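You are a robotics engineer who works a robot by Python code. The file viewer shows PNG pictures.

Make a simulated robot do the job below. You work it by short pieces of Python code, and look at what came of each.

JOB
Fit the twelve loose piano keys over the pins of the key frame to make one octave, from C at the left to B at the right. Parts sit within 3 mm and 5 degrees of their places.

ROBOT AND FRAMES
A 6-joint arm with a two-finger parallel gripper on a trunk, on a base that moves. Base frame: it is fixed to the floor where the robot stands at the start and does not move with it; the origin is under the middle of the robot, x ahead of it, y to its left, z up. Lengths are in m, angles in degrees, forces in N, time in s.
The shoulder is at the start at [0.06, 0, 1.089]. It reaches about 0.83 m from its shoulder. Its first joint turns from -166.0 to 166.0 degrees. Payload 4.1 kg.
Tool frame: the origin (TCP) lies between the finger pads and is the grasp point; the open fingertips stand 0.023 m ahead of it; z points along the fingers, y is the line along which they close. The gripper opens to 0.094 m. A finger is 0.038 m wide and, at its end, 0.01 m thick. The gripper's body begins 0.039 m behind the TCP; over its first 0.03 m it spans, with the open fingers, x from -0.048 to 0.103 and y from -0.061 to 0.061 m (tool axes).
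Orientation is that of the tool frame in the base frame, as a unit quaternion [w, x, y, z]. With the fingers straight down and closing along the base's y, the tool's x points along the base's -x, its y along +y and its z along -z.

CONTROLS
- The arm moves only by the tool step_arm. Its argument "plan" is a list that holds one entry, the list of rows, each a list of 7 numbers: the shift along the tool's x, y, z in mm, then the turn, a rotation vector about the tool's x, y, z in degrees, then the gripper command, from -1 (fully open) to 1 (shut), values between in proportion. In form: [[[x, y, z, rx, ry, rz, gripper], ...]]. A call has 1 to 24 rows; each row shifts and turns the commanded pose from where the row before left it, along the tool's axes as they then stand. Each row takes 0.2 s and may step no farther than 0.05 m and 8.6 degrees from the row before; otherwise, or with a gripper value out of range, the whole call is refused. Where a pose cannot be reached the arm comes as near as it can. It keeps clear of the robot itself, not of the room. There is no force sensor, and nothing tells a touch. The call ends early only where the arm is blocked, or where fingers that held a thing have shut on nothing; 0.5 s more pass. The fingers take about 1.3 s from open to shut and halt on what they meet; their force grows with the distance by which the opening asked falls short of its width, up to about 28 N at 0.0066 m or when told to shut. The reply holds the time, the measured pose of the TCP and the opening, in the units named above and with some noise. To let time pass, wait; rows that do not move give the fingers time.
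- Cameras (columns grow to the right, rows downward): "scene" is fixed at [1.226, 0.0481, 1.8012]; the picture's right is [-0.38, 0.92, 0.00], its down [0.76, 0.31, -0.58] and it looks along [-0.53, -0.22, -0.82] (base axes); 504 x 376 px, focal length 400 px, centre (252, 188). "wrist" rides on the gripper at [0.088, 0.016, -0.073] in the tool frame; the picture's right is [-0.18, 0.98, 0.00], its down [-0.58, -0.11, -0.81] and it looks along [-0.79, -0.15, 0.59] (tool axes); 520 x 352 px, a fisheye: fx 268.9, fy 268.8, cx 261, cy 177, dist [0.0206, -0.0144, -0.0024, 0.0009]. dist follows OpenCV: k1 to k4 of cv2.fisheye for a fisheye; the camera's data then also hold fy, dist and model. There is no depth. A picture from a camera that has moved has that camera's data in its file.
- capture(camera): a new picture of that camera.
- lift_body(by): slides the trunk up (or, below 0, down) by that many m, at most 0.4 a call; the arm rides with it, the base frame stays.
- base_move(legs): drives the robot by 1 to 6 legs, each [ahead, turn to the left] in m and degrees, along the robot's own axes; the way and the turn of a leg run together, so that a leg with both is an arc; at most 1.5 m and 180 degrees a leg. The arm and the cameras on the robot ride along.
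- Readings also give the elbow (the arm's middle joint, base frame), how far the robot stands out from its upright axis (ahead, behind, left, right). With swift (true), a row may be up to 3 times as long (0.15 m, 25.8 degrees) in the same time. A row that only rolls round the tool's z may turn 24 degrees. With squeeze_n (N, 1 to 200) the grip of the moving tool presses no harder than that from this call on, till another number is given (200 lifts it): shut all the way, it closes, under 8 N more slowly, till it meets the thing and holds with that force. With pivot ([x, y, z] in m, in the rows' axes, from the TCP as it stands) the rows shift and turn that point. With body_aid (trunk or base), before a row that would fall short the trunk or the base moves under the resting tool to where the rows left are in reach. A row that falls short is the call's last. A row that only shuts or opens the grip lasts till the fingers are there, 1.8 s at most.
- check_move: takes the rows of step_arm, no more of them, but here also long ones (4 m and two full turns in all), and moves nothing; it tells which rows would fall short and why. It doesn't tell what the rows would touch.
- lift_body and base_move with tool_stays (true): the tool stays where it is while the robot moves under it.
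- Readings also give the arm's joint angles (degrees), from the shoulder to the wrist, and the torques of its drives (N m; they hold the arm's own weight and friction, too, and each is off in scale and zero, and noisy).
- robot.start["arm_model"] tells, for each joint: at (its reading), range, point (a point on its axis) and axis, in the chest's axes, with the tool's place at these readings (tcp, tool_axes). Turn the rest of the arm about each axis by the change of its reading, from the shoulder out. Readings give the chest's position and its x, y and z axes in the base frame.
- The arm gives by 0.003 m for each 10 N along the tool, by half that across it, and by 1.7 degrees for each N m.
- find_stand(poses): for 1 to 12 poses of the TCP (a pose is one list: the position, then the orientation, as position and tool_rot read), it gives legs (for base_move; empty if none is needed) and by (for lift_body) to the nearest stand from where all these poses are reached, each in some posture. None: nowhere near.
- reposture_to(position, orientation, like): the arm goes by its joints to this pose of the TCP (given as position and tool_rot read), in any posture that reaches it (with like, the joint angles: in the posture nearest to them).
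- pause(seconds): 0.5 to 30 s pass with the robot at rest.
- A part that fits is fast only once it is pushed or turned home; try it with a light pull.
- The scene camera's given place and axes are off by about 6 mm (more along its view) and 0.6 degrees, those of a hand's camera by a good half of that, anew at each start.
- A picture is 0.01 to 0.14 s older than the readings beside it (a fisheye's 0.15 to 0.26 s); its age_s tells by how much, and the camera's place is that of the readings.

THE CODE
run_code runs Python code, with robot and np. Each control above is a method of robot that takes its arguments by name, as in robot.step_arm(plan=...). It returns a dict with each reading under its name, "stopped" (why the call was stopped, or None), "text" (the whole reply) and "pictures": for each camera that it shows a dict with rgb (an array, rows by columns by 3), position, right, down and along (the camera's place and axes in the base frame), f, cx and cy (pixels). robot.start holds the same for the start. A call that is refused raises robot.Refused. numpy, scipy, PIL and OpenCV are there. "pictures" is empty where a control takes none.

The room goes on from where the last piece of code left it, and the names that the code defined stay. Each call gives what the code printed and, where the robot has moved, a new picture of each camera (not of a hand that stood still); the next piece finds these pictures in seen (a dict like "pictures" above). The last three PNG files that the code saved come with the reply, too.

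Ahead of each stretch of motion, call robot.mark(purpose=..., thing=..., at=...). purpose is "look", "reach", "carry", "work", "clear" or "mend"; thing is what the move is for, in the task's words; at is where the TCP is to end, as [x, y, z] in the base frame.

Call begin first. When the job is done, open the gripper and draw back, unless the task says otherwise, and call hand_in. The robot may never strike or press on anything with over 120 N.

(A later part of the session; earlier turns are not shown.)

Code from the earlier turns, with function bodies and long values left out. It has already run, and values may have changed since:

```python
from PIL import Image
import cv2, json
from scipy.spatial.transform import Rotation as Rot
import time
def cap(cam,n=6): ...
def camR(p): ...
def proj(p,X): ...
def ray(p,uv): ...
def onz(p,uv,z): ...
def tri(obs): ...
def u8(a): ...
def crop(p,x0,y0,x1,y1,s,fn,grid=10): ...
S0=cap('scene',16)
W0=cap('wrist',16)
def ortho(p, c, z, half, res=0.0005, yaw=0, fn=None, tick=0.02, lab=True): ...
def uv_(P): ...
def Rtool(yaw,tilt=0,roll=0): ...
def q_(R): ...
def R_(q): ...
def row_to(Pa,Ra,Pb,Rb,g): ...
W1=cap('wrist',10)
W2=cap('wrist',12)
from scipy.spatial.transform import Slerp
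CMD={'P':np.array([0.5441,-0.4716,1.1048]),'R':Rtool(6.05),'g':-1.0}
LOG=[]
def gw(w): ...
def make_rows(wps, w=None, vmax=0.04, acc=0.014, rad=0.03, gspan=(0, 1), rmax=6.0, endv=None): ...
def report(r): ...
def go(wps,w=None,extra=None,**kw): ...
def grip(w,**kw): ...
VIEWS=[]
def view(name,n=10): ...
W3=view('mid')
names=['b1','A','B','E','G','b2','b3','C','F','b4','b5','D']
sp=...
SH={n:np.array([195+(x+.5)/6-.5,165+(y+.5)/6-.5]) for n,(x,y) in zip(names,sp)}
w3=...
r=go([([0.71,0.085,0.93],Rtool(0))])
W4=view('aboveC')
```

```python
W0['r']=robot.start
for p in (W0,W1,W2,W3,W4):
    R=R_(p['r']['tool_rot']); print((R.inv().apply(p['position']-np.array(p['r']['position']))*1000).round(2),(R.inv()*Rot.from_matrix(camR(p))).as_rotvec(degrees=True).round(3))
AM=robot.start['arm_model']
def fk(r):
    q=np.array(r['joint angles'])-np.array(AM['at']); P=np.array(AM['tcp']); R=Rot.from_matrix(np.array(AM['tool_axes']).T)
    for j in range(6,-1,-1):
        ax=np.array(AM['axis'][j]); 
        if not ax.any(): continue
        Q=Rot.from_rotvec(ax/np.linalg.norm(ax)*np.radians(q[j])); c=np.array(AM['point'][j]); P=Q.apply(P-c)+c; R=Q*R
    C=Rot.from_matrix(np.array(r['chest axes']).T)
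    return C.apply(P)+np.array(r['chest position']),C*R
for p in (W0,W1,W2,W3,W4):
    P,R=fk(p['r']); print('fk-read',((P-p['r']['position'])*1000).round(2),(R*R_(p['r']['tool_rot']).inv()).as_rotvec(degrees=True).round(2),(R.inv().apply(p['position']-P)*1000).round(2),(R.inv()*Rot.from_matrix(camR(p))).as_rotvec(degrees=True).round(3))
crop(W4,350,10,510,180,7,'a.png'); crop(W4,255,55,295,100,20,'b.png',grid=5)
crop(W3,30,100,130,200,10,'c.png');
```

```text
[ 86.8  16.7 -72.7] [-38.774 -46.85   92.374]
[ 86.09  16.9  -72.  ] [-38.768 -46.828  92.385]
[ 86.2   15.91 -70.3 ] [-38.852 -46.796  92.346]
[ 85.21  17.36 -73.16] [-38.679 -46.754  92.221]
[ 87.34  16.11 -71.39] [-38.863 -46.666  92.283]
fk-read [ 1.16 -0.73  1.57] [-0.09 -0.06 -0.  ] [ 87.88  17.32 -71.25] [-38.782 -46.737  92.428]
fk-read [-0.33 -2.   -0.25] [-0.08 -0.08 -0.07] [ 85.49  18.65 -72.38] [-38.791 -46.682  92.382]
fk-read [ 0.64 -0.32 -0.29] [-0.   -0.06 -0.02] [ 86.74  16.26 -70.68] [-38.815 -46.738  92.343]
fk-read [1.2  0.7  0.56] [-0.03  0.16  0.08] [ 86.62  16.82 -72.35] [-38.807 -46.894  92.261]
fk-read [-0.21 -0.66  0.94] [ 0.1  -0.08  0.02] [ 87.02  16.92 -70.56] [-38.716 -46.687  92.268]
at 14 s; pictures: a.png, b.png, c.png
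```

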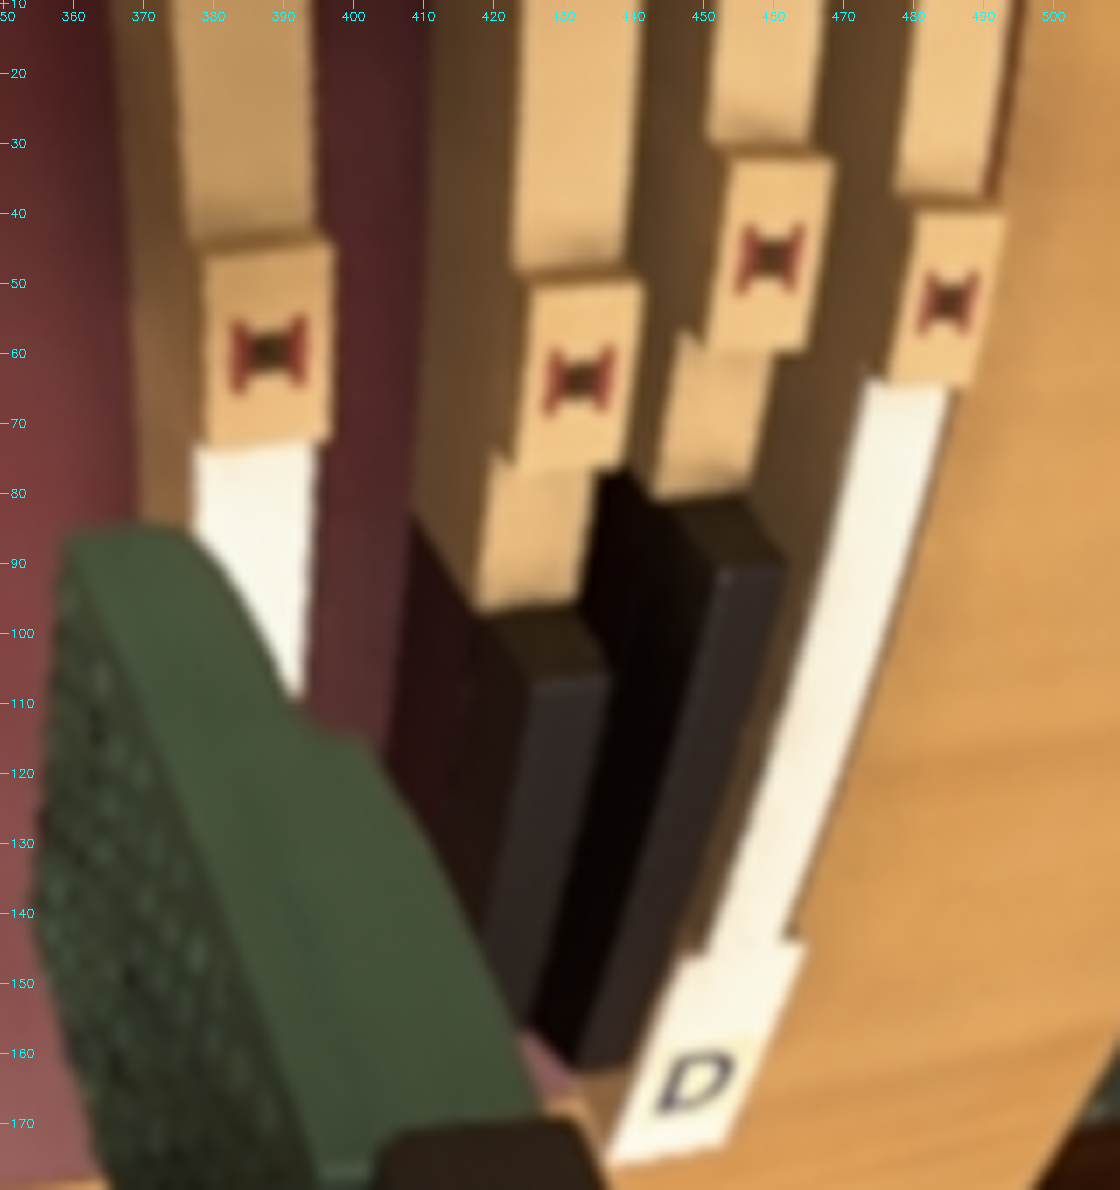

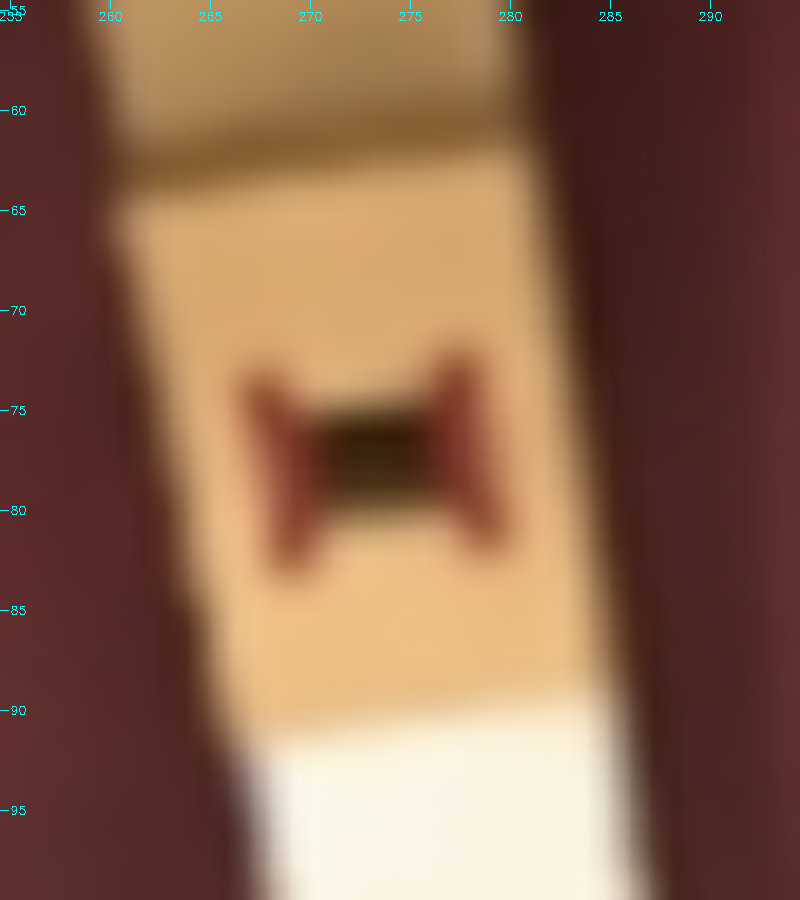

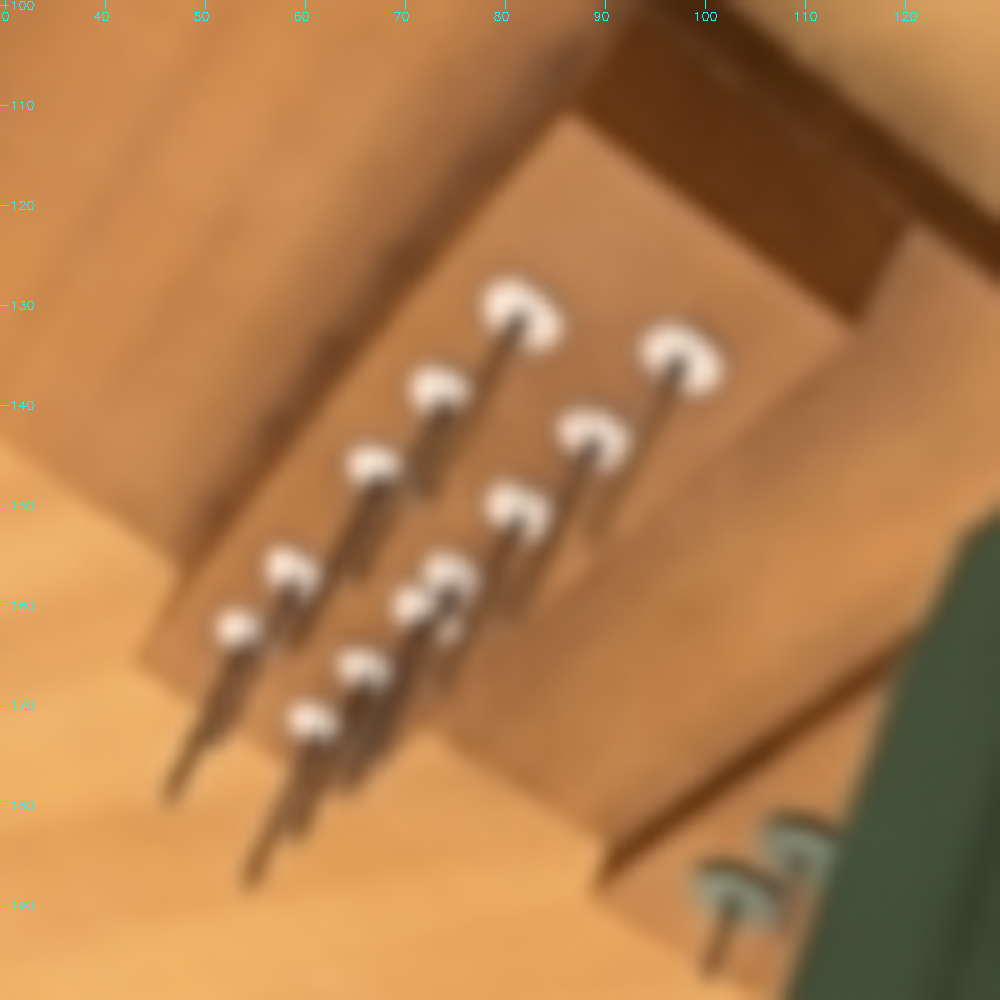

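```python
src=r'''
from scipy.ndimage import map_coordinates, gaussian_filter, gaussian_filter1d
WHITE=['C','D','E','F','G','A','B']; SLOT=dict(C=0,D=2,E=4,F=5,G=7,A=9,B=11); BSLOT=[1,3,6,8,10]
G0=dict(w=(12.7,1),h=(24,3),hb=(28,3),bl=(10,2),hw=(25,3),ww=(12.7,1),Lw=(200,5),Lk=(180,5),xh=(110,5),xe=(160,5),wh=(22.5,1),
        xk0=(32,4),xk0t=(32,4),xk1=(125,6),hk=(36,4),wk=(9.5,2),
        p=(13.7,0.3),dxb=(20,2),hp=(33,3),rw=(6,1),xfw=(140,8),xfb=(90,8),zf=(-10,4),rf=(9,1),hf=(18,4),
        bx0=(-200,8),bx1=(-175,8),by=(92,5),bz=(0,3),ebw=(0,0.5),ebs=(0,0.5))
def key_samples(n,g):
    # returns list of (point, tangent, outward, kind)
    S=[]
    def seg(a,b,m,out,kind):
        a=np.array(a,float);b=np.array(b,float)
        for t in (np.arange(m)+.5)/m: S.append((a+(b-a)*t,(b-a)/np.linalg.norm(b-a),np.array(out,float),kind))
    wh=n in WHITE; L=g['Lw'] if wh else g['Lk']
    for s in (1,-1):
        seg((-L+25,s*g['w']/2,g['h']),(-g['bl']-6,s*g['w']/2,g['h']),30,(0,s,0),'lum')
        seg((-g['bl']+3,s*g['w']/2,g['hb']),(g['bl']-3,s*g['w']/2,g['hb']),4,(0,s,0),'lumn')
        seg((-L+60,s*g['w']/2,0),(20,s*g['w']/2,0),12,(0,0,-1),'bot')
    seg((-L,-2,g['h']),(-L,2,g['h']),2,(-1,0,0),'lum')
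    if wh:
        yc=(WHITE.index(n)-3)*12*g['p']/7-(SLOT[n]-5.5)*g['p']
        seg((g['bl'],-3,g['hb']),(g['bl'],3,g['hb']),3,(1,0,0),'blue+')
        for s in (1,-1):
            seg((g['bl']+10,s*g['ww']/2,g['hw']),(g['xh']-8,s*g['ww']/2,g['hw']),16,(0,s,0),'blue')
            seg((g['xh']+7,yc+s*g['wh']/2,g['hw']),(g['xe']-7,yc+s*g['wh']/2,g['hw']),6,(0,s,0),'blue')
        seg((g['xe'],yc-6,g['hw']),(g['xe'],yc+6,g['hw']),3,(1,0,0),'bluew')
        if n in 'CFEB':
            s=1 if n in 'CF' else -1
            seg((g['xh'],s*10,g['hw']),(g['xh'],s*12,g['hw']),2,(-1,0,0),'blue')
    else:
        seg((g['xk0'],-3,g['h']),(g['xk0'],3,g['h']),3,(1,0,0),'lumn')
        seg((g['xk0t'],-2,g['hk']),(g['xk0t'],2,g['hk']),2,(-1,0,0),'dark')
        seg((g['xk1'],-2,g['hk']),(g['xk1'],2,g['hk']),2,(1,0,0),'dark')
        for s in (1,-1):
            seg((g['bl']+8,s*g['w']/2,g['h']),(g['xk0']-4,s*g['w']/2,g['h']),3,(0,s,0),'lumn')
            seg((g['xk0t']+8,s*g['wk']/2,g['hk']),(g['xk1']-10,s*g['wk']/2,g['hk']),10,(0,s,0),'dark')
    return S
def key_boxes(n,g):
    w=g['w']/2
    B=[((-g['bl'],-w,0),(g['bl'],w,g['hb']))]
    if n in WHITE:
        yc=(WHITE.index(n)-3)*12*g['p']/7-(SLOT[n]-5.5)*g['p']
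        B+=[((-g['Lw'],-w,0),(0,w,g['h'])),((0,-w,0),(g['xh'],w,g['hw'])),((g['xh'],yc-g['wh']/2,0),(g['xe'],yc+g['wh']/2,g['hw']))]
    else:
        B+=[((-g['Lk'],-w,0),(g['xk1']+4,w,g['h'])),((g['xk0t'],-g['wk']/2,0),(g['xk1'],g['wk']/2,g['hk']))]
    return np.array(B,float)
def pin_xy(i,g): return np.array([-g['dxb'] if i in BSLOT else 0,(i-5.5)*g['p']])
def fpin_xy(i,g):
    if i in BSLOT: return np.array([g['xfb'],(i-5.5)*g['p']])
    return np.array([g['xfw'],(sorted(SLOT.values()).index(i)-3)*12*g['p']/7])
def frame_samples(n,g):
    S=[];Z=np.array([0,0,1.])
    for i in range(12): S.append((np.r_[pin_xy(i,g),0],Z,Z,'washer'))
    for i in range(12): S.append((np.r_[fpin_xy(i,g),g['zf']],Z,Z,'felt'))
    for i in range(12):
        for z in (12,17,22,27): S.append((np.r_[pin_xy(i,g),z],Z,Z,'pin'))
    def seg(a,b,m,out,kind):
        a=np.array(a,float);b=np.array(b,float)
        for t in (np.arange(m)+.5)/m: S.append((a+(b-a)*t,(b-a)/np.linalg.norm(b-a),np.array(out,float),kind))
    seg((g['bx0'],-g['by']+8,g['bz']),(g['bx0'],g['by']-8,g['bz']),10,(-1,0,0),'green')
    seg((g['bx1'],-g['by']+8,g['bz']),(g['bx1'],g['by']-8,g['bz']),10,(1,0,0),'green')
    for s in (1,-1): seg((g['bx0']+7,s*g['by'],g['bz']),(g['bx1']-7,s*g['by'],g['bz']),2,(0,s,0),'green')
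    return S
def samples(n,g):
    if n=='frame': return frame_samples(n,g)
    Z=np.array([0,0,1.])
    return key_samples(n,g)+[(np.array([0,0,g['hb']]),Z,Z,'hole')]
GN=list(G0); MODEL={}
def build_models():
    g={k:v[0] for k,v in G0.items()}
    for n in names+['frame']:
        S=samples(n,g); X=np.array([s[0] for s in S]); A=np.zeros((len(S),3,len(GN)))
        for j,k in enumerate(GN):
            g2=dict(g); g2[k]+=0.1; A[:,:,j]=(np.array([s[0] for s in samples(n,g2)])-X)/0.1
        MODEL[n]=dict(X=X,A=A,T=np.array([s[1] for s in S]),O=np.array([s[2] for s in S]),kind=[s[3] for s in S],g=np.array([g[k] for k in GN]))
def localX(n):
    M=MODEL[n]; return M['X']+M['A']@(np.array([GEO[k] for k in GN])-M['g'])
def cam_of(v):
    # camera dict in mm
    if v['cam']=='scene': P,R=SC
    else:
        P=v['T'][0]+v['T'][1].apply(HE[0]); R=v['T'][1]*HE[1]
    M=R.as_matrix(); c={k:v['pic'][k] for k in ('f','cx','cy','fy','dist','model') if k in v['pic']}
    c['cx']=c['cx']+PP; c['cy']=c['cy']+PP
    c.update(position=P,right=M[:,0],down=M[:,1],along=M[:,2],rgb=v['pic']['rgb']); return c
def hit_boxes(o,d,B,tmin=0,tmax=1):
    with np.errstate(all='ignore'):
        t0=(B[None,:,0,:]-o[:,None,:])/d[:,None,:]; t1=(B[None,:,1,:]-o[:,None,:])/d[:,None,:]
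    lo=np.nanmax(np.minimum(t0,t1),2); hi=np.nanmin(np.maximum(t0,t1),2)
    return ((np.maximum(lo,tmin)<np.minimum(hi,tmax))).any(1)
def opose(v,o):
    P,R=OBJ[o]['T']
    if OBJ[o].get('held'): return v['T'][0]+v['T'][1].apply(P),v['T'][1]*R
    return P,R
def occluded(v,c,X,self_o=None,grow=1.0):
    occ=np.zeros(len(X),bool)
    for o in v['objs']+v.get('occ',[]):
        n=OBJ[o]['n']
        if n=='frame': continue
        P,R=opose(v,o); B=key_boxes(n,GEO); e=-0.6 if o==self_o else grow
        B=B+np.array([[-e,-e,0 if e>0 else -e],[e,e,e if e<0 else 0]])[None]
        occ|=hit_boxes(R.inv().apply(X-P),R.inv().apply(c['position']-X),B)
    if v['cam']=='scene' and 'T' in v:
        P,R=v['T']; w=v['gap']/2+22
        B=np.array([((-26,-w,-45),(26,w,27)),((-60,-70,-260),(125,70,-33)),((0,-90,-300),(600,90,-110))],float)
        occ|=hit_boxes(R.inv().apply(X-P),R.inv().apply(c['position']-X),B)
    return occ
def vmask(v):
    if 'mask' in v: return v['mask']
    im=v['pic']['rgb']; H,W=im.shape[:2]; m=np.zeros((H,W),np.uint8)
    if v['cam']=='wrist':
        cv2.fillPoly(m,[np.array([(92,352),(95,222),(130,218),(177,217),(370,198),(440,190),(448,230),(445,352)])],1)
        c=cam_of(dict(v,T=(np.zeros(3),Rot.identity()))); w=v['gap']/2
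        for s in (1,-1):
            for pts in ([(x,s*(w+y),z) for x in (-19.5,19.5) for y,z in ((0,23),(10,23),(0,0),(12,0))],
                        [(x,s*(w+y),z) for x in (-20,20) for y,z in ((0,2),(16,2),(0,-40),(18,-40))],
                        [(x,s*(w+y),z) for x in (-15,22) for y,z in ((4,-22),(20,-22),(4,-50),(20,-50))]):
                cv2.fillConvexPoly(m,cv2.convexHull(np.round(proj(c,pts)).astype(np.int32)),1)
        yy,xx=np.mgrid[:H,:W]; m[np.hypot(xx-261,yy-177)>292]=1
        m=cv2.dilate(m,np.ones((5,5),np.uint8))
    m[:2]=1;m[-2:]=1;m[:,:2]=1;m[:,-2:]=1
    v['mask']=m; return m
def samp(ch,uv): return map_coordinates(ch,[uv[...,1],uv[...,0]],order=1,mode='nearest')
def masked(m,uv): return map_coordinates(m,[uv[...,1],uv[...,0]],order=0,mode='constant',cval=1)>0
def render_discs(c,P,R,uu,vv,kind):
    g=GEO; d=R.inv().apply(ray(c,np.c_[uu.ravel(),vv.ravel()])); o=R.inv().apply(c['position']-P)
    z=0 if kind=='washer' else g['zf']; t=(z-o[2])/d[:,2]; Q=o[:2]+d[:,:2]*t[:,None]
    C=np.array([(pin_xy if kind=='washer' else fpin_xy)(i,g) for i in range(12)]); rr=g['rw'] if kind=='washer' else g['rf']
    m=(np.linalg.norm(Q[:,None]-C[None],axis=2)<rr).any(1)
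    tt=((C[None]-o[:2])*d[:,None,:2]).sum(2)/(d[:,:2]**2).sum(1)[:,None]
    zt=g['hp'] if kind=='washer' else g['zf']+g['hf']
    tt=np.clip(tt,((zt-o[2])/d[:,2])[:,None],t[:,None])
    pin=(np.linalg.norm(o[:2]+d[:,None,:2]*tt[:,:,None]-C[None],axis=2)<RPIN).any(1)
    return (m&~pin).reshape(uu.shape).astype(float),pin.reshape(uu.shape).astype(float),(P+R.apply(np.c_[Q,np.full(len(Q),z)]))
def measure(v,rng=3.0,only=None):
    c=cam_of(v); im=v['pic']['rgb'].astype(float); m=vmask(v); wr=v['cam']=='wrist'
    CH=dict(lum=0.4*im[...,0]+0.6*im[...,1],blue=im[...,2],bot=im[...,1]-im[...,2],green=im[...,1]-0.65*im[...,0],red=im[...,0],g=im[...,1])
    obs=v.setdefault('obs',{})
    for o in (only or v['objs']):
        n=OBJ[o]['n']; M=MODEL[n]; P,R=opose(v,o); X=P+R.apply(localX(n))
        front=((X-c['position'])@c['along'])>0
        uv=proj(c,X); t=proj(c,X+R.apply(M['T'])*0.5)-uv; t/=np.linalg.norm(t,axis=1)[:,None]+1e-12
        nr=np.c_[-t[:,1],t[:,0]]; od=((proj(c,X+R.apply(M['O']))-uv)*nr).sum(1); nr*=np.where(od<0,-1,1)[:,None]
        dist=np.linalg.norm(X-c['position'],axis=1); sc=c['f']/dist
        ok=front&~masked(m,uv)&~occluded(v,c,X,o,1.0 if wr else 2.0); L=[]
        for i in np.nonzero(ok)[0]:
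            k=M['kind'][i]
            if k in v.get('skip',()) or k in OBJ[o].get('skip',()): continue
            if k=='hole':
                if wr and dist[i]>330: continue
                a=np.arange(-5,5.01,0.25); xx,yy=np.meshgrid(a*1.2,a*0.9,indexing='ij'); cen=np.zeros(2); good=True
                for it in range(12):
                    Q=P+R.apply(np.c_[xx.ravel()+cen[0],yy.ravel()+cen[1],np.full(xx.size,GEO['hb'])]); q=proj(c,Q)
                    if masked(m,q).any(): good=False;break
                    val=samp(CH['g'],q); hi=np.percentile(val,85); lo=val.min(); wgt=np.clip(hi-0.3*(hi-lo)-val,0,None)*(np.hypot(xx/6,yy/4.5).ravel()<1)
                    if wgt.sum()<=0: good=False;break
                    cen+=np.array([(wgt*xx.ravel()).sum(),(wgt*yy.ravel()).sum()*(1 if sc[i]>0.9 else 0)])/wgt.sum()
                if not good or np.abs(cen).max()>max(4,rng/sc[i]) or abs(cen[1])>2.5: continue
                q=proj(c,P+R.apply([cen[0],cen[1],GEO['hb']]))[0]
                ty=proj(c,X[i]+R.apply([0,1,0]))[0]-uv[i]; ty/=np.linalg.norm(ty); tx=proj(c,X[i]+R.apply([1,0,0]))[0]-uv[i]; tx/=np.linalg.norm(tx)
                L.append((i,*q,-ty[1],ty[0],0.15 if sc[i]>0.9 else 0.3,0))
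                if sc[i]>0.9: L.append((i,*q,-tx[1],tx[0],0.15,0))
            elif k in('washer','felt'):
                rr=(GEO['rw'] if k=='washer' else GEO['rf']); ang=np.linspace(0,6.28,16)
                ring=proj(c,X[i]+np.c_[np.cos(ang),np.sin(ang),0*ang]*rr)
                if (X[i]-c['position'])[2]/dist[i]>-0.4: continue
                x0,y0=np.floor(ring.min(0)-7-rng).astype(int); x1,y1=np.ceil(ring.max(0)+7+rng).astype(int); ss=3
                uu,vv=np.meshgrid(np.arange(x0*ss,x1*ss+1)/ss,np.arange(y0*ss,y1*ss+1)/ss)
                T,Pn,Qw=render_discs(c,P,R,uu,vv,k); sg=ss*(1.1 if wr else 0.6); T=gaussian_filter(T,sg); Pn=gaussian_filter(Pn,sg)
                reg=np.zeros((y1-y0+1,x1-x0+1),np.uint8); cv2.fillConvexPoly(reg,cv2.convexHull(np.round(ring-[x0,y0]).astype(np.int32)),1); reg=cv2.dilate(reg,cv2.getStructuringElement(cv2.MORPH_ELLIPSE,(5,5)))
                py,px=np.nonzero(reg); q=np.c_[px+x0,py+y0].astype(float)
                Qs=Qw.reshape(*uu.shape,3)[py*ss,px*ss]
                good=~masked(m,q)&~occluded(v,c,Qs,None,0.5+2.5/sc[i])
                if good.mean()<0.75: continue
                q=q[good]; A=np.c_[T[py*ss,px*ss],Pn[py*ss,px*ss],np.ones(len(px))][good]; Pi=np.linalg.pinv(A); ch=CH['blue' if k=='washer' else 'green']
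                def cost(s):
                    val=map_coordinates(ch,[q[:,1]+s[1],q[:,0]+s[0]],order=1,mode='nearest'); b=Pi@val
                    return ((val-A@b)**2).sum()/((val-val.mean())**2).sum()+(b[0]<0)
                best=np.zeros(2)
                for st,nn in ((1,int(np.ceil(rng))),(0.33,2),(0.1,2),(0.03,2)):
                    cand=[best+st*np.array([a,b]) for a in range(-nn,nn+1) for b in range(-nn,nn+1)]; cs=[cost(s) for s in cand]; best=cand[int(np.argmin(cs))]
                if min(cs)>0.3: continue
                sgm=0.2 if k=='washer' else 0.3
                L.append((i,*(uv[i]+best),1,0,sgm,0)); L.append((i,*(uv[i]+best),0,1,sgm*1.3,0))
            else:
                if not wr and k in('lumn','bot','blue+','dark','pin','bluew'): continue
                if k in('lumn','blue+','dark','pin') and sc[i]<0.95: continue
                if k in('lum','blue','lumn','dark') and abs(M['O'][i][1])>0 and abs(od[i])*12.7<(5 if wr else 3.5): continue
                if k=='bot' and (abs(od[i])*24<6 or R.inv().apply(c['position']-X[i])[1]*localX(n)[i,1]<0): continue
                s=np.arange(-rng-1.5,rng+1.51,0.25)
                if k=='pin': s=np.arange(-rng-6,rng+6.01,0.25)
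                q=uv[i]+s[:,None,None]*nr[i]+np.array([-1,0,1])[None,:,None]*t[i]
                if masked(m,q[np.abs(s)<2.1]).any(): continue
                if k=='dark':
                    gr=np.sqrt(sum(gaussian_filter1d(np.log(samp(im[...,j],q).mean(1)+20),2.5,order=1,mode='nearest')**2 for j in range(3)))*4*60; thr=4
                elif k=='pin':
                    pr=samp(CH['red'],q).mean(1); g1=gaussian_filter1d(pr,2.5,order=1,mode='nearest')*4; hw=int(round(max(RPIN*sc[i],1.5)*4))
                    a=-np.roll(g1,hw); b=np.roll(g1,-hw); gr=np.sqrt(np.clip(a,0,None)*np.clip(b,0,None)); thr=5
                    if samp(CH['blue'],q[np.abs(s)<RPIN*sc[i]+3]).max()>140: continue
                else:
                    ch,sg,thr={'lum':('lum',-1,12),'lumn':('lum',-1,12),'blue':('blue',-1,15),'bluew':('blue',-1,15),'blue+':('blue',1,10),'bot':('bot',-1,2),'green':('green',-1,4)}[k]
                    gr=sg*gaussian_filter1d(samp(CH[ch],q).mean(1),2.5,order=1,mode='nearest')*4
                    if k in('lum','lumn') and (OBJ[o].get('held') or OBJ[o].get('placed')): thr=6
                gr2=np.where(np.abs(s)<=rng+.01,gr,-1e9); j=int(np.argmax(gr2))
                if gr[j]<thr or gr[j]<gr[j-1] or gr[j]<gr[j+1]: continue
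                off=s[j]+0.25*0.5*(gr[j-1]-gr[j+1])/(gr[j-1]-2*gr[j]+gr[j+1]-1e-9)
                L.append((i,*(uv[i]+off*nr[i]),*nr[i],dict(bot=0.9,dark=0.9,green=0.6,pin=0.4).get(k,0.4),1 if k in('lum','lumn','blue','bluew') else 0))
        obs[o]=np.array(L).reshape(-1,7)
def dpose(T,T0): return np.r_[T[0]-T0[0],(T[1]*T0[1].inv()).as_rotvec()]
def upd(T,d): return (T[0]+d[:3],Rot.from_rotvec(d[3:])*T[1])
def solve(views,iters=4,free=None,verbose=True):
    # free: None = all, else set of block names
    global HE,SC,COV,IDX
    objs=sorted({o for v in views for o in v['objs']})
    blocks=[('geo',len(GN)),('HE',6),('SC',6),('zmat',1)]+[('v:'+t,6) for t in dict.fromkeys(v['tn'] for v in views if 'tn' in v)]+[('o:'+o,6) for o in objs]
    IDX={};N=0
    for b,k in blocks: IDX[b]=np.arange(N,N+k); N+=k
    fr=np.concatenate([IDX[b] for b,_ in blocks if free is None or b in free])
    for it in range(iters):
        H=np.zeros((N,N)); bb=np.zeros(N); stats={}
        def add(ix,J,r): H[np.ix_(ix,ix)]+=J.T@J; bb[ix]-=J.T@r
        for v in views:
            c=cam_of(v); wr=v['cam']=='wrist'; rs=[]
            for o,L in v['obs'].items():
                if not len(L) or o not in v['objs']: continue
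                n=OBJ[o]['n']; ii=L[:,0].astype(int); P,R=opose(v,o); X=P+R.apply(localX(n)[ii]); nr=L[:,3:5]
                u0=proj(c,X); eb='ebw' if wr else 'ebs'; r=((u0-L[:,1:3])*nr).sum(1)+L[:,6]*GEO[eb]; rs.append(r)
                JX=np.stack([((proj(c,X+0.05*e)-u0)*nr).sum(1)/0.05 for e in np.eye(3)],1)
                Jg=np.einsum('nk,nkj->nj',R.inv().apply(JX),MODEL[n]['A'][ii]); Jg[:,GN.index(eb)]+=L[:,6]
                Jo=np.c_[JX,np.cross(X-P,JX)]; Jc=-np.c_[JX,np.cross(X-c['position'],JX)]
                Js=[Jg];ix=[IDX['geo']]; held=OBJ[o].get('held')
                if 'T' in v:
                    Ri=v['T'][1].inv(); Jt=np.c_[JX,np.cross(X-v['T'][0],JX)]
                Js.append(np.c_[Ri.apply(Jo[:,:3]),Ri.apply(Jo[:,3:])] if held else Jo); ix.append(IDX['o:'+o])
                if wr:
                    Js.append(np.c_[Ri.apply(Jc[:,:3]),Ri.apply(Jc[:,3:])]); ix.append(IDX['HE'])
                    if not held: Js.append(-Jt); ix.append(IDX['v:'+v['tn']])
                else:
                    Js.append(Jc); ix.append(IDX['SC'])
                    if held: Js.append(Jt); ix.append(IDX['v:'+v['tn']])
                z=r/L[:,5]; kk=max(1.2,2.0*np.median(np.abs(z))); w=1/np.sqrt(1+(z/kk)**2)/L[:,5]*v.get('wt',1)
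                add(np.concatenate(ix),np.concatenate(Js,1)*w[:,None],r*w)
            if rs: r=np.concatenate(rs); stats[v['name']]=(len(r),round(float(np.median(np.abs(r))*1.48),2))
        sg=np.array([G0[k][1] for k in GN]); add(IDX['geo'],np.diag(1/sg),np.array([GEO[k]-G0[k][0] for k in GN])/sg)
        def prior(b,T,T0,sp,sr):
            s=np.r_[np.ones(3)*sp,np.radians(np.ones(3)*sr)]; add(IDX[b],np.diag(1/s),dpose(T,T0)/s)
        prior('HE',HE,HE0,HESIG[0],HESIG[1]); prior('SC',SC,SC0,7,0.6)
        for t in dict.fromkeys(v['tn'] for v in views if 'tn' in v): prior('v:'+t,TP[t]['T'],TP[t]['T0'],0.4,0.05)
        add(IDX['zmat'],np.eye(1)/20,np.array([ZM[0]-817])/20)
        for o in objs:
            O=OBJ[o]; P,R=O['T']
            if 'prior' in O: prior('o:'+o,O['T'],*O['prior'])
            else:
                prior('o:'+o,O['T'],(P,Rot.from_euler('z',R.as_euler('ZYX')[0])),50,[0.02,0.02,20])
                if O['n']!='frame': add(np.r_[IDX['o:'+o][2],IDX['zmat']],np.array([[1,-1]])/0.03,np.array([P[2]-ZM[0]])/0.03)
        d=np.zeros(N); Hf=H[np.ix_(fr,fr)]; d[fr]=np.linalg.solve(Hf,bb[fr])
        for j,k in enumerate(GN): GEO[k]+=d[j]
        HE=upd(HE,d[IDX['HE']]); SC=upd(SC,d[IDX['SC']]); ZM[0]+=d[IDX['zmat']][0]
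        for t in dict.fromkeys(v['tn'] for v in views if 'tn' in v): TP[t]['T']=upd(TP[t]['T'],d[IDX['v:'+t]])
        for v in V.values():
            if 'tn' in v: v['T']=TP[v['tn']]['T']
        for o in objs: OBJ[o]['T']=upd(OBJ[o]['T'],d[IDX['o:'+o]])
    COV=np.zeros((N,N)); COV[np.ix_(fr,fr)]=np.linalg.inv(Hf)
    if verbose: print(dict(list(stats.items())[-8:]))
def sd(b):
    s=np.sqrt(np.diag(COV)[IDX[b]]); return np.r_[s[:3],np.degrees(s[3:])].round(2) if len(s)==6 else s.round(2)
def fmt(d): return np.r_[d[:3],np.degrees(d[3:])].round(2).tolist()
def pstr(T): return '%s ypr %s'%(T[0].round(2).tolist(),T[1].as_euler('ZYX',degrees=True).round(2).tolist())
def overlay(v,box,s,fn,pts=True):
    x0,y0,x1,y1=box; im=crop(v['pic'],x0,y0,x1,y1,s,None,grid=20); c=cam_of(v)
    f=lambda q:tuple(int(round(a)) for a in ((q[0]-x0+.5)*s-.5,(q[1]-y0+.5)*s-.5))
    for o in v['objs']:
        n=OBJ[o]['n']; P,R=opose(v,o); X=P+R.apply(localX(n)); uv=proj(c,X); ok=~occluded(v,c,X,o)&(((X-c['position'])@c['along'])>0)
        for q in uv[ok]: cv2.circle(im,f(q),1,(0,80,255),-1)
        if pts:
            for l in v.get('obs',{}).get(o,[]): cv2.circle(im,f(l[1:3]),1,(0,255,0),-1)
    m=cv2.resize(vmask(v)[y0:y1,x0:x1],None,fx=s,fy=s,interpolation=cv2.INTER_NEAREST); cs,_=cv2.findContours(m,cv2.RETR_LIST,cv2.CHAIN_APPROX_NONE); cv2.drawContours(im,cs,-1,(255,0,255),1)
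    Image.fromarray(im).save(fn)
def add_view(name,p,objs,sp=None):
    r=p['r']; Rc=Rot.from_matrix(camR(p)); R1=Rc*HE0[1].inv(); P1=p['position']*1000-R1.apply(HE0[0])
    T0=((P1+np.array(r['position'])*1000)/2,Rot.concatenate([R1,R_(r['tool_rot'])]).mean(weights=[0.6,0.4]))
    TP[name]=dict(T=T0,T0=T0); V[name]=dict(name=name,cam='wrist',pic=p,T=T0,tn=name,objs=list(objs),gap=r['finger_gap']*1000)
    if sp is not None: V['s_'+name]=dict(name='s_'+name,cam='scene',pic=sp,T=T0,tn=name,objs=list(objs),gap=r['finger_gap']*1000)
    return V[name]
'''
open('ba.py','w').write(src); exec(src)
np.set_printoptions(suppress=True,linewidth=160)
PP=0.0; RPIN=1.6; HESIG=[2.5,0.35]
GEO={k:float(v[0]) for k,v in G0.items()}; build_models()
Rm=np.array([[-0.18,0.98,0],[-0.58,-0.11,-0.81],[-0.79,-0.15,0.59]]).T
HE0=(np.array([86.6,16.7,-71.8]),Rot.from_rotvec([-38.79,-46.77,92.33],degrees=True)); HE=HE0
SC0=(S0['position']*1000,Rot.from_matrix(camR(S0))); SC=SC0
ZM=[820.0]; OBJ={}; V={}; TP={}
# rough starts
rear={'b1':(307,139),'A':(425,87),'B':(527,101),'E':(604,121),'G':(652,130),'b2':(714,210),'b3':(821,202),'C':(965,205),'F':(1087,235),'b4':(1156,300),'b5':(1210,290),'D':(1264,280)}
w4={'b1':(148,534),'A':(147,478),'B':(225,429),'E':(301,398),'G':(357,376),'b3':(624,280),'C':(821,233),'F':(1164,181),'b4':(1297,192),'b5':(1379,140),'D':(1455,159)}
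for n in names:
    a=onz(S0,SH[n],0.848)[0]; x,y=rear[n]; b=onz(S0,[195+(x+.5)/6-.5,165+(y+.5)/6-.5],0.844)[0]
    OBJ[n]=dict(n=n,T=(np.r_[a[:2]*1000,820.],Rot.from_euler('z',np.arctan2(*(a-b)[[1,0]]))))
OBJ['frame']=dict(n='frame',T=(np.array([791.,-455,851]),Rot.from_euler('z',25.5,degrees=True)))
ALL=names+['frame']
V['S']=dict(name='S',cam='scene',pic=S0,objs=list(ALL))
for nm,p in (('W0',W0),('W1',W1),('W2',W2),('W3',W3),('W4',W4)): add_view(nm,p,ALL)
def manual(v,o,i,uv,s=0.5):
    L=V[v].setdefault('obs',{}).get(o,np.zeros((0,7))); i=i%len(MODEL[OBJ[o]['n']]['X'])
    V[v]['obs'][o]=np.r_[L,[[i,*uv,1,0,s,0],[i,*uv,0,1,s,0]]]
V['W0']['obs']={}
for n in names: manual('S',n,-1,SH[n])
for vn,dd in (('W3',w3),('W4',w4)):
    for n,(x,y) in dd.items(): manual(vn,n,-1,((x+.5)/3-.5,(y+.5)/3-.5))
for vn,i,uv in [('S',11,(169.2,207.5)),('S',0,(114.7,210.2)),('S',12,(110.1,255.9)),('S',23,(164.4,253.7)),('W1',11,(324,163)),('W1',0,(256.7,185)),('W2',11,(322.9,122.9)),('W2',0,(244.5,152.7)),('W2',12,(280,184.4)),('W2',23,(341.9,164)),('W3',11,(97.7,135.5)),('W3',0,(60.7,171.8))]: manual(vn,'frame',i,uv)
solve(list(V.values()),5)
print('HE',fmt(dpose(HE,HE0)),'SC',fmt(dpose(SC,SC0)),ZM,pstr(OBJ['frame']['T']))
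t=time.time()
for rng in (3,2,1.5):
    for v in V.values(): measure(v,rng)
    solve(list(V.values()),4)
print(time.time()-t)
def summary():
    print('HE',fmt(dpose(HE,HE0)),sd('HE'),'\nSC',fmt(dpose(SC,SC0)),'zmat',ZM,sd('zmat'),'\nframe',pstr(OBJ['frame']['T']),sd('o:frame'))
    print(' '.join('%s=%.2f(%.2f)'%(k,GEO[k],s) for k,s in zip(GN,sd('geo'))))
summary()
for t_ in TP: print(t_,fmt(dpose(TP[t_]['T'],TP[t_]['T0'])))
overlay(V['W4'],(0,0,520,230),3,'a.png'); overlay(V['S'],(90,145,420,350),5,'b.png'); overlay(V['W2'],(150,0,520,215),4,'c.png')
```

```text
{'S': (32, 0.16), 'W1': (4, 0.32), 'W2': (8, 0.13), 'W3': (20, 0.18), 'W4': (22, 0.05)}
HE [0.25, 0.03, 0.61, 0.13, 0.09, 0.22] SC [3.54, 0.35, 5.14, 0.38, -0.03, -0.39] [np.float64(816.2818360870084)] [789.18, -456.76, 849.46] ypr [24.77, 0.0, -0.0]
{'S': (1135, 0.08), 'W0': (156, 0.16), 'W1': (123, 0.18), 'W2': (250, 0.07), 'W3': (563, 0.11), 'W4': (613, 0.11)}
{'S': (1133, 0.08), 'W0': (157, 0.16), 'W1': (154, 0.27), 'W2': (277, 0.1), 'W3': (562, 0.12), 'W4': (615, 0.1)}
{'S': (1140, 0.08), 'W0': (158, 0.16), 'W1': (154, 0.27), 'W2': (278, 0.1), 'W3': (563, 0.12), 'W4': (613, 0.1)}
5.153443336486816
HE [2.02, -1.66, 0.35, 0.09, 0.06, 0.29] [2.22 2.24 2.31 0.03 0.05 0.06] 
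SC [10.56, 0.37, 1.95, 0.25, 0.51, -0.38] zmat [np.float64(820.907365969826)] [2.35] 
frame [788.41, -458.83, 848.86] ypr [24.95, -0.0, -0.0] [2.2  2.18 2.35 0.02 0.02 0.08]
w=12.85(0.08) h=19.78(0.17) hb=24.87(0.18) bl=11.05(0.14) hw=21.34(0.19) ww=12.89(0.10) Lw=201.93(0.35) Lk=181.16(0.41) xh=110.13(0.29) xe=160.33(0.39) wh=22.87(0.15) xk0=33.37(0.18) xk0t=32.97(0.45) xk1=122.77(1.21) hk=33.35(0.30) wk=9.96(0.28) p=13.83(0.02) dxb=21.15(0.16) hp=33.00(3.00) rw=6.00(1.00) xfw=135.92(0.39) xfb=84.27(0.39) zf=-8.27(0.31) rf=9.00(1.00) hf=18.00(4.00) bx0=-194.79(0.37) bx1=-168.98(0.34) by=89.93(0.34) bz=-0.28(0.42) ebw=0.33(0.03) ebs=0.31(0.02)
W0 [-0.29, 0.6, 0.22, 0.09, -0.01, 0.08]
W1 [-0.91, -0.97, 0.36, -0.06, -0.01, -0.11]
W2 [1.49, 0.29, -0.85, -0.06, -0.0, -0.02]
W3 [-0.37, 1.06, -0.46, 0.03, 0.04, 0.05]
W4 [0.04, -0.98, 0.73, 0.0, -0.03, 0.01]
at 14 s; pictures: a.png, b.png, c.png
```

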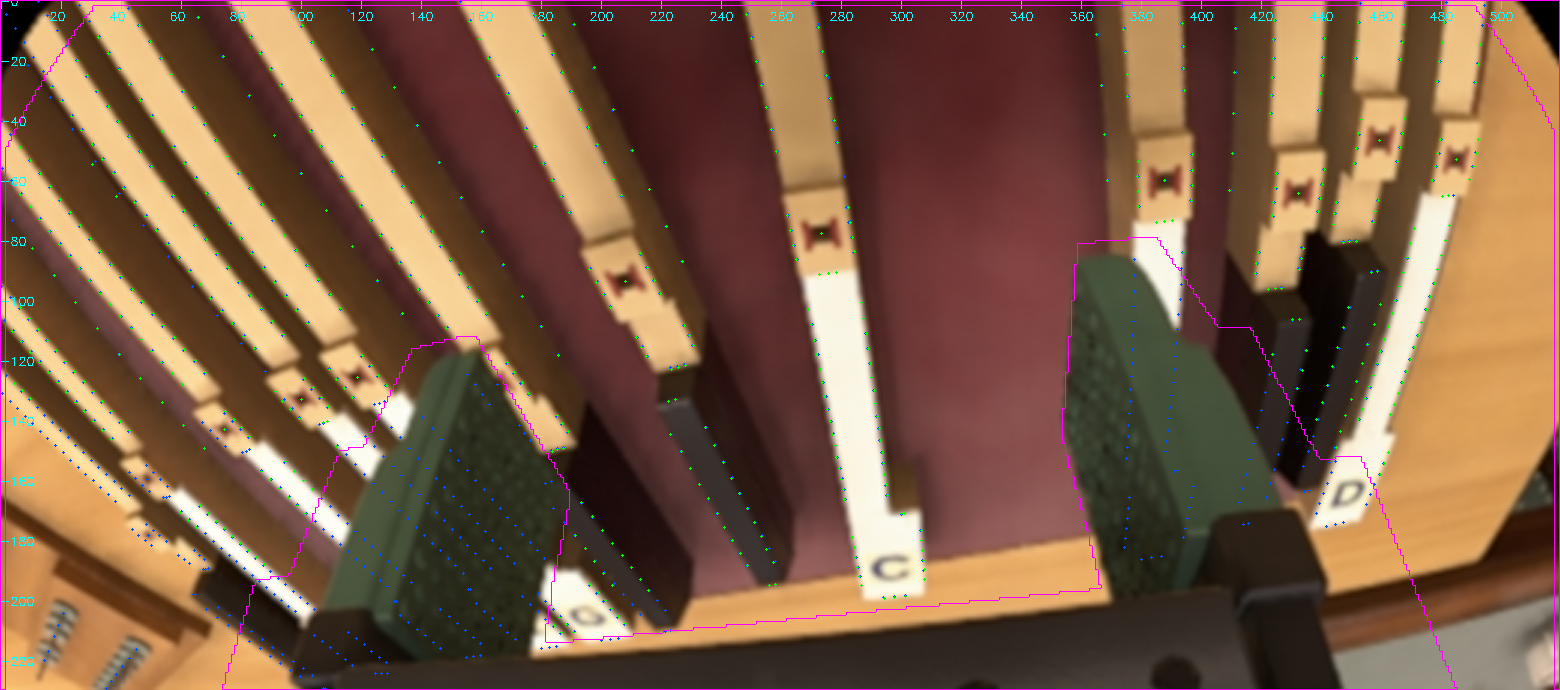

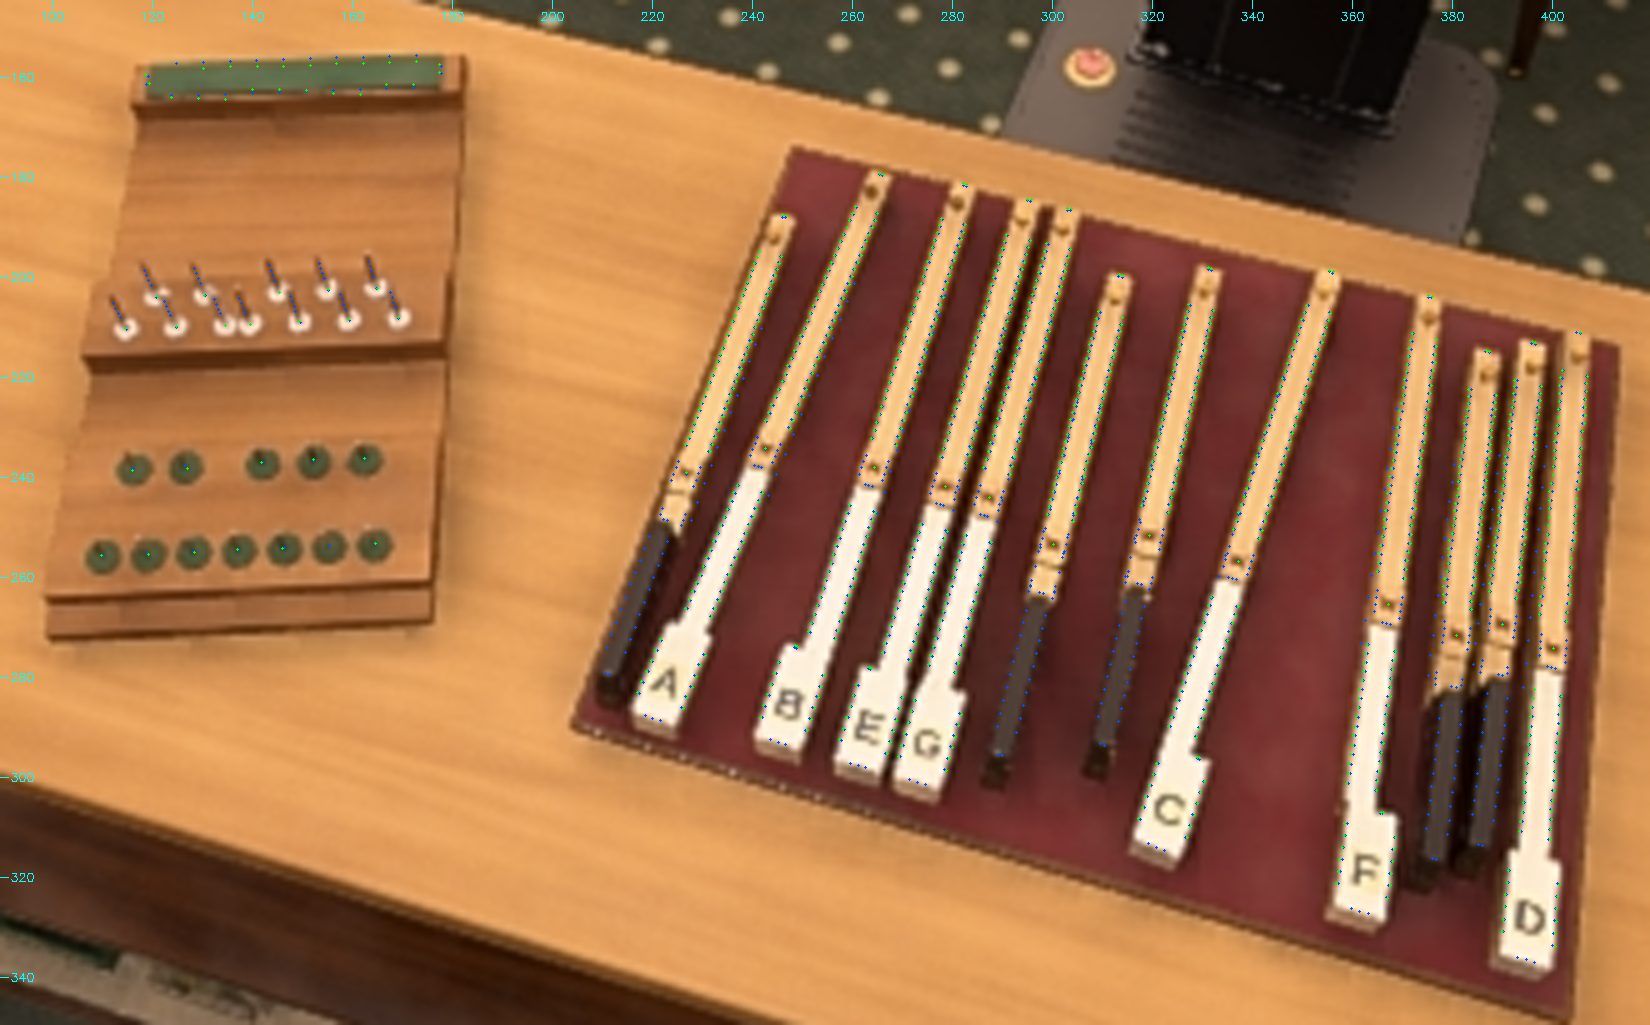

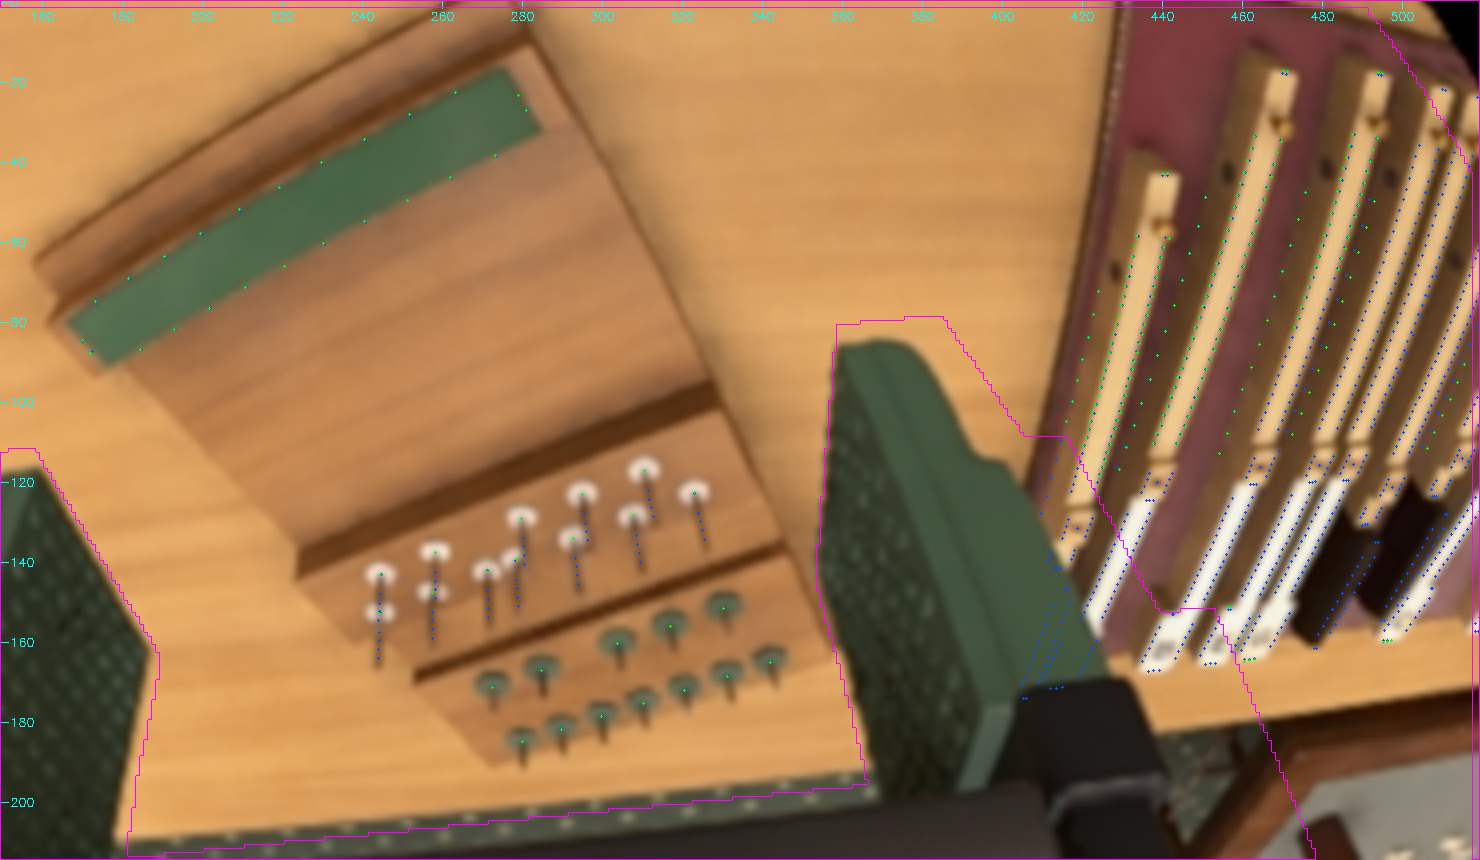

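```python
a=crop(W2,100,105,200,225,8,None,grid=5); b=crop(W2,345,78,445,198,8,None,grid=5)
Image.fromarray(np.hstack([a,b])).save('a.png')
```

```text
at 14 s; pictures: a.png
```

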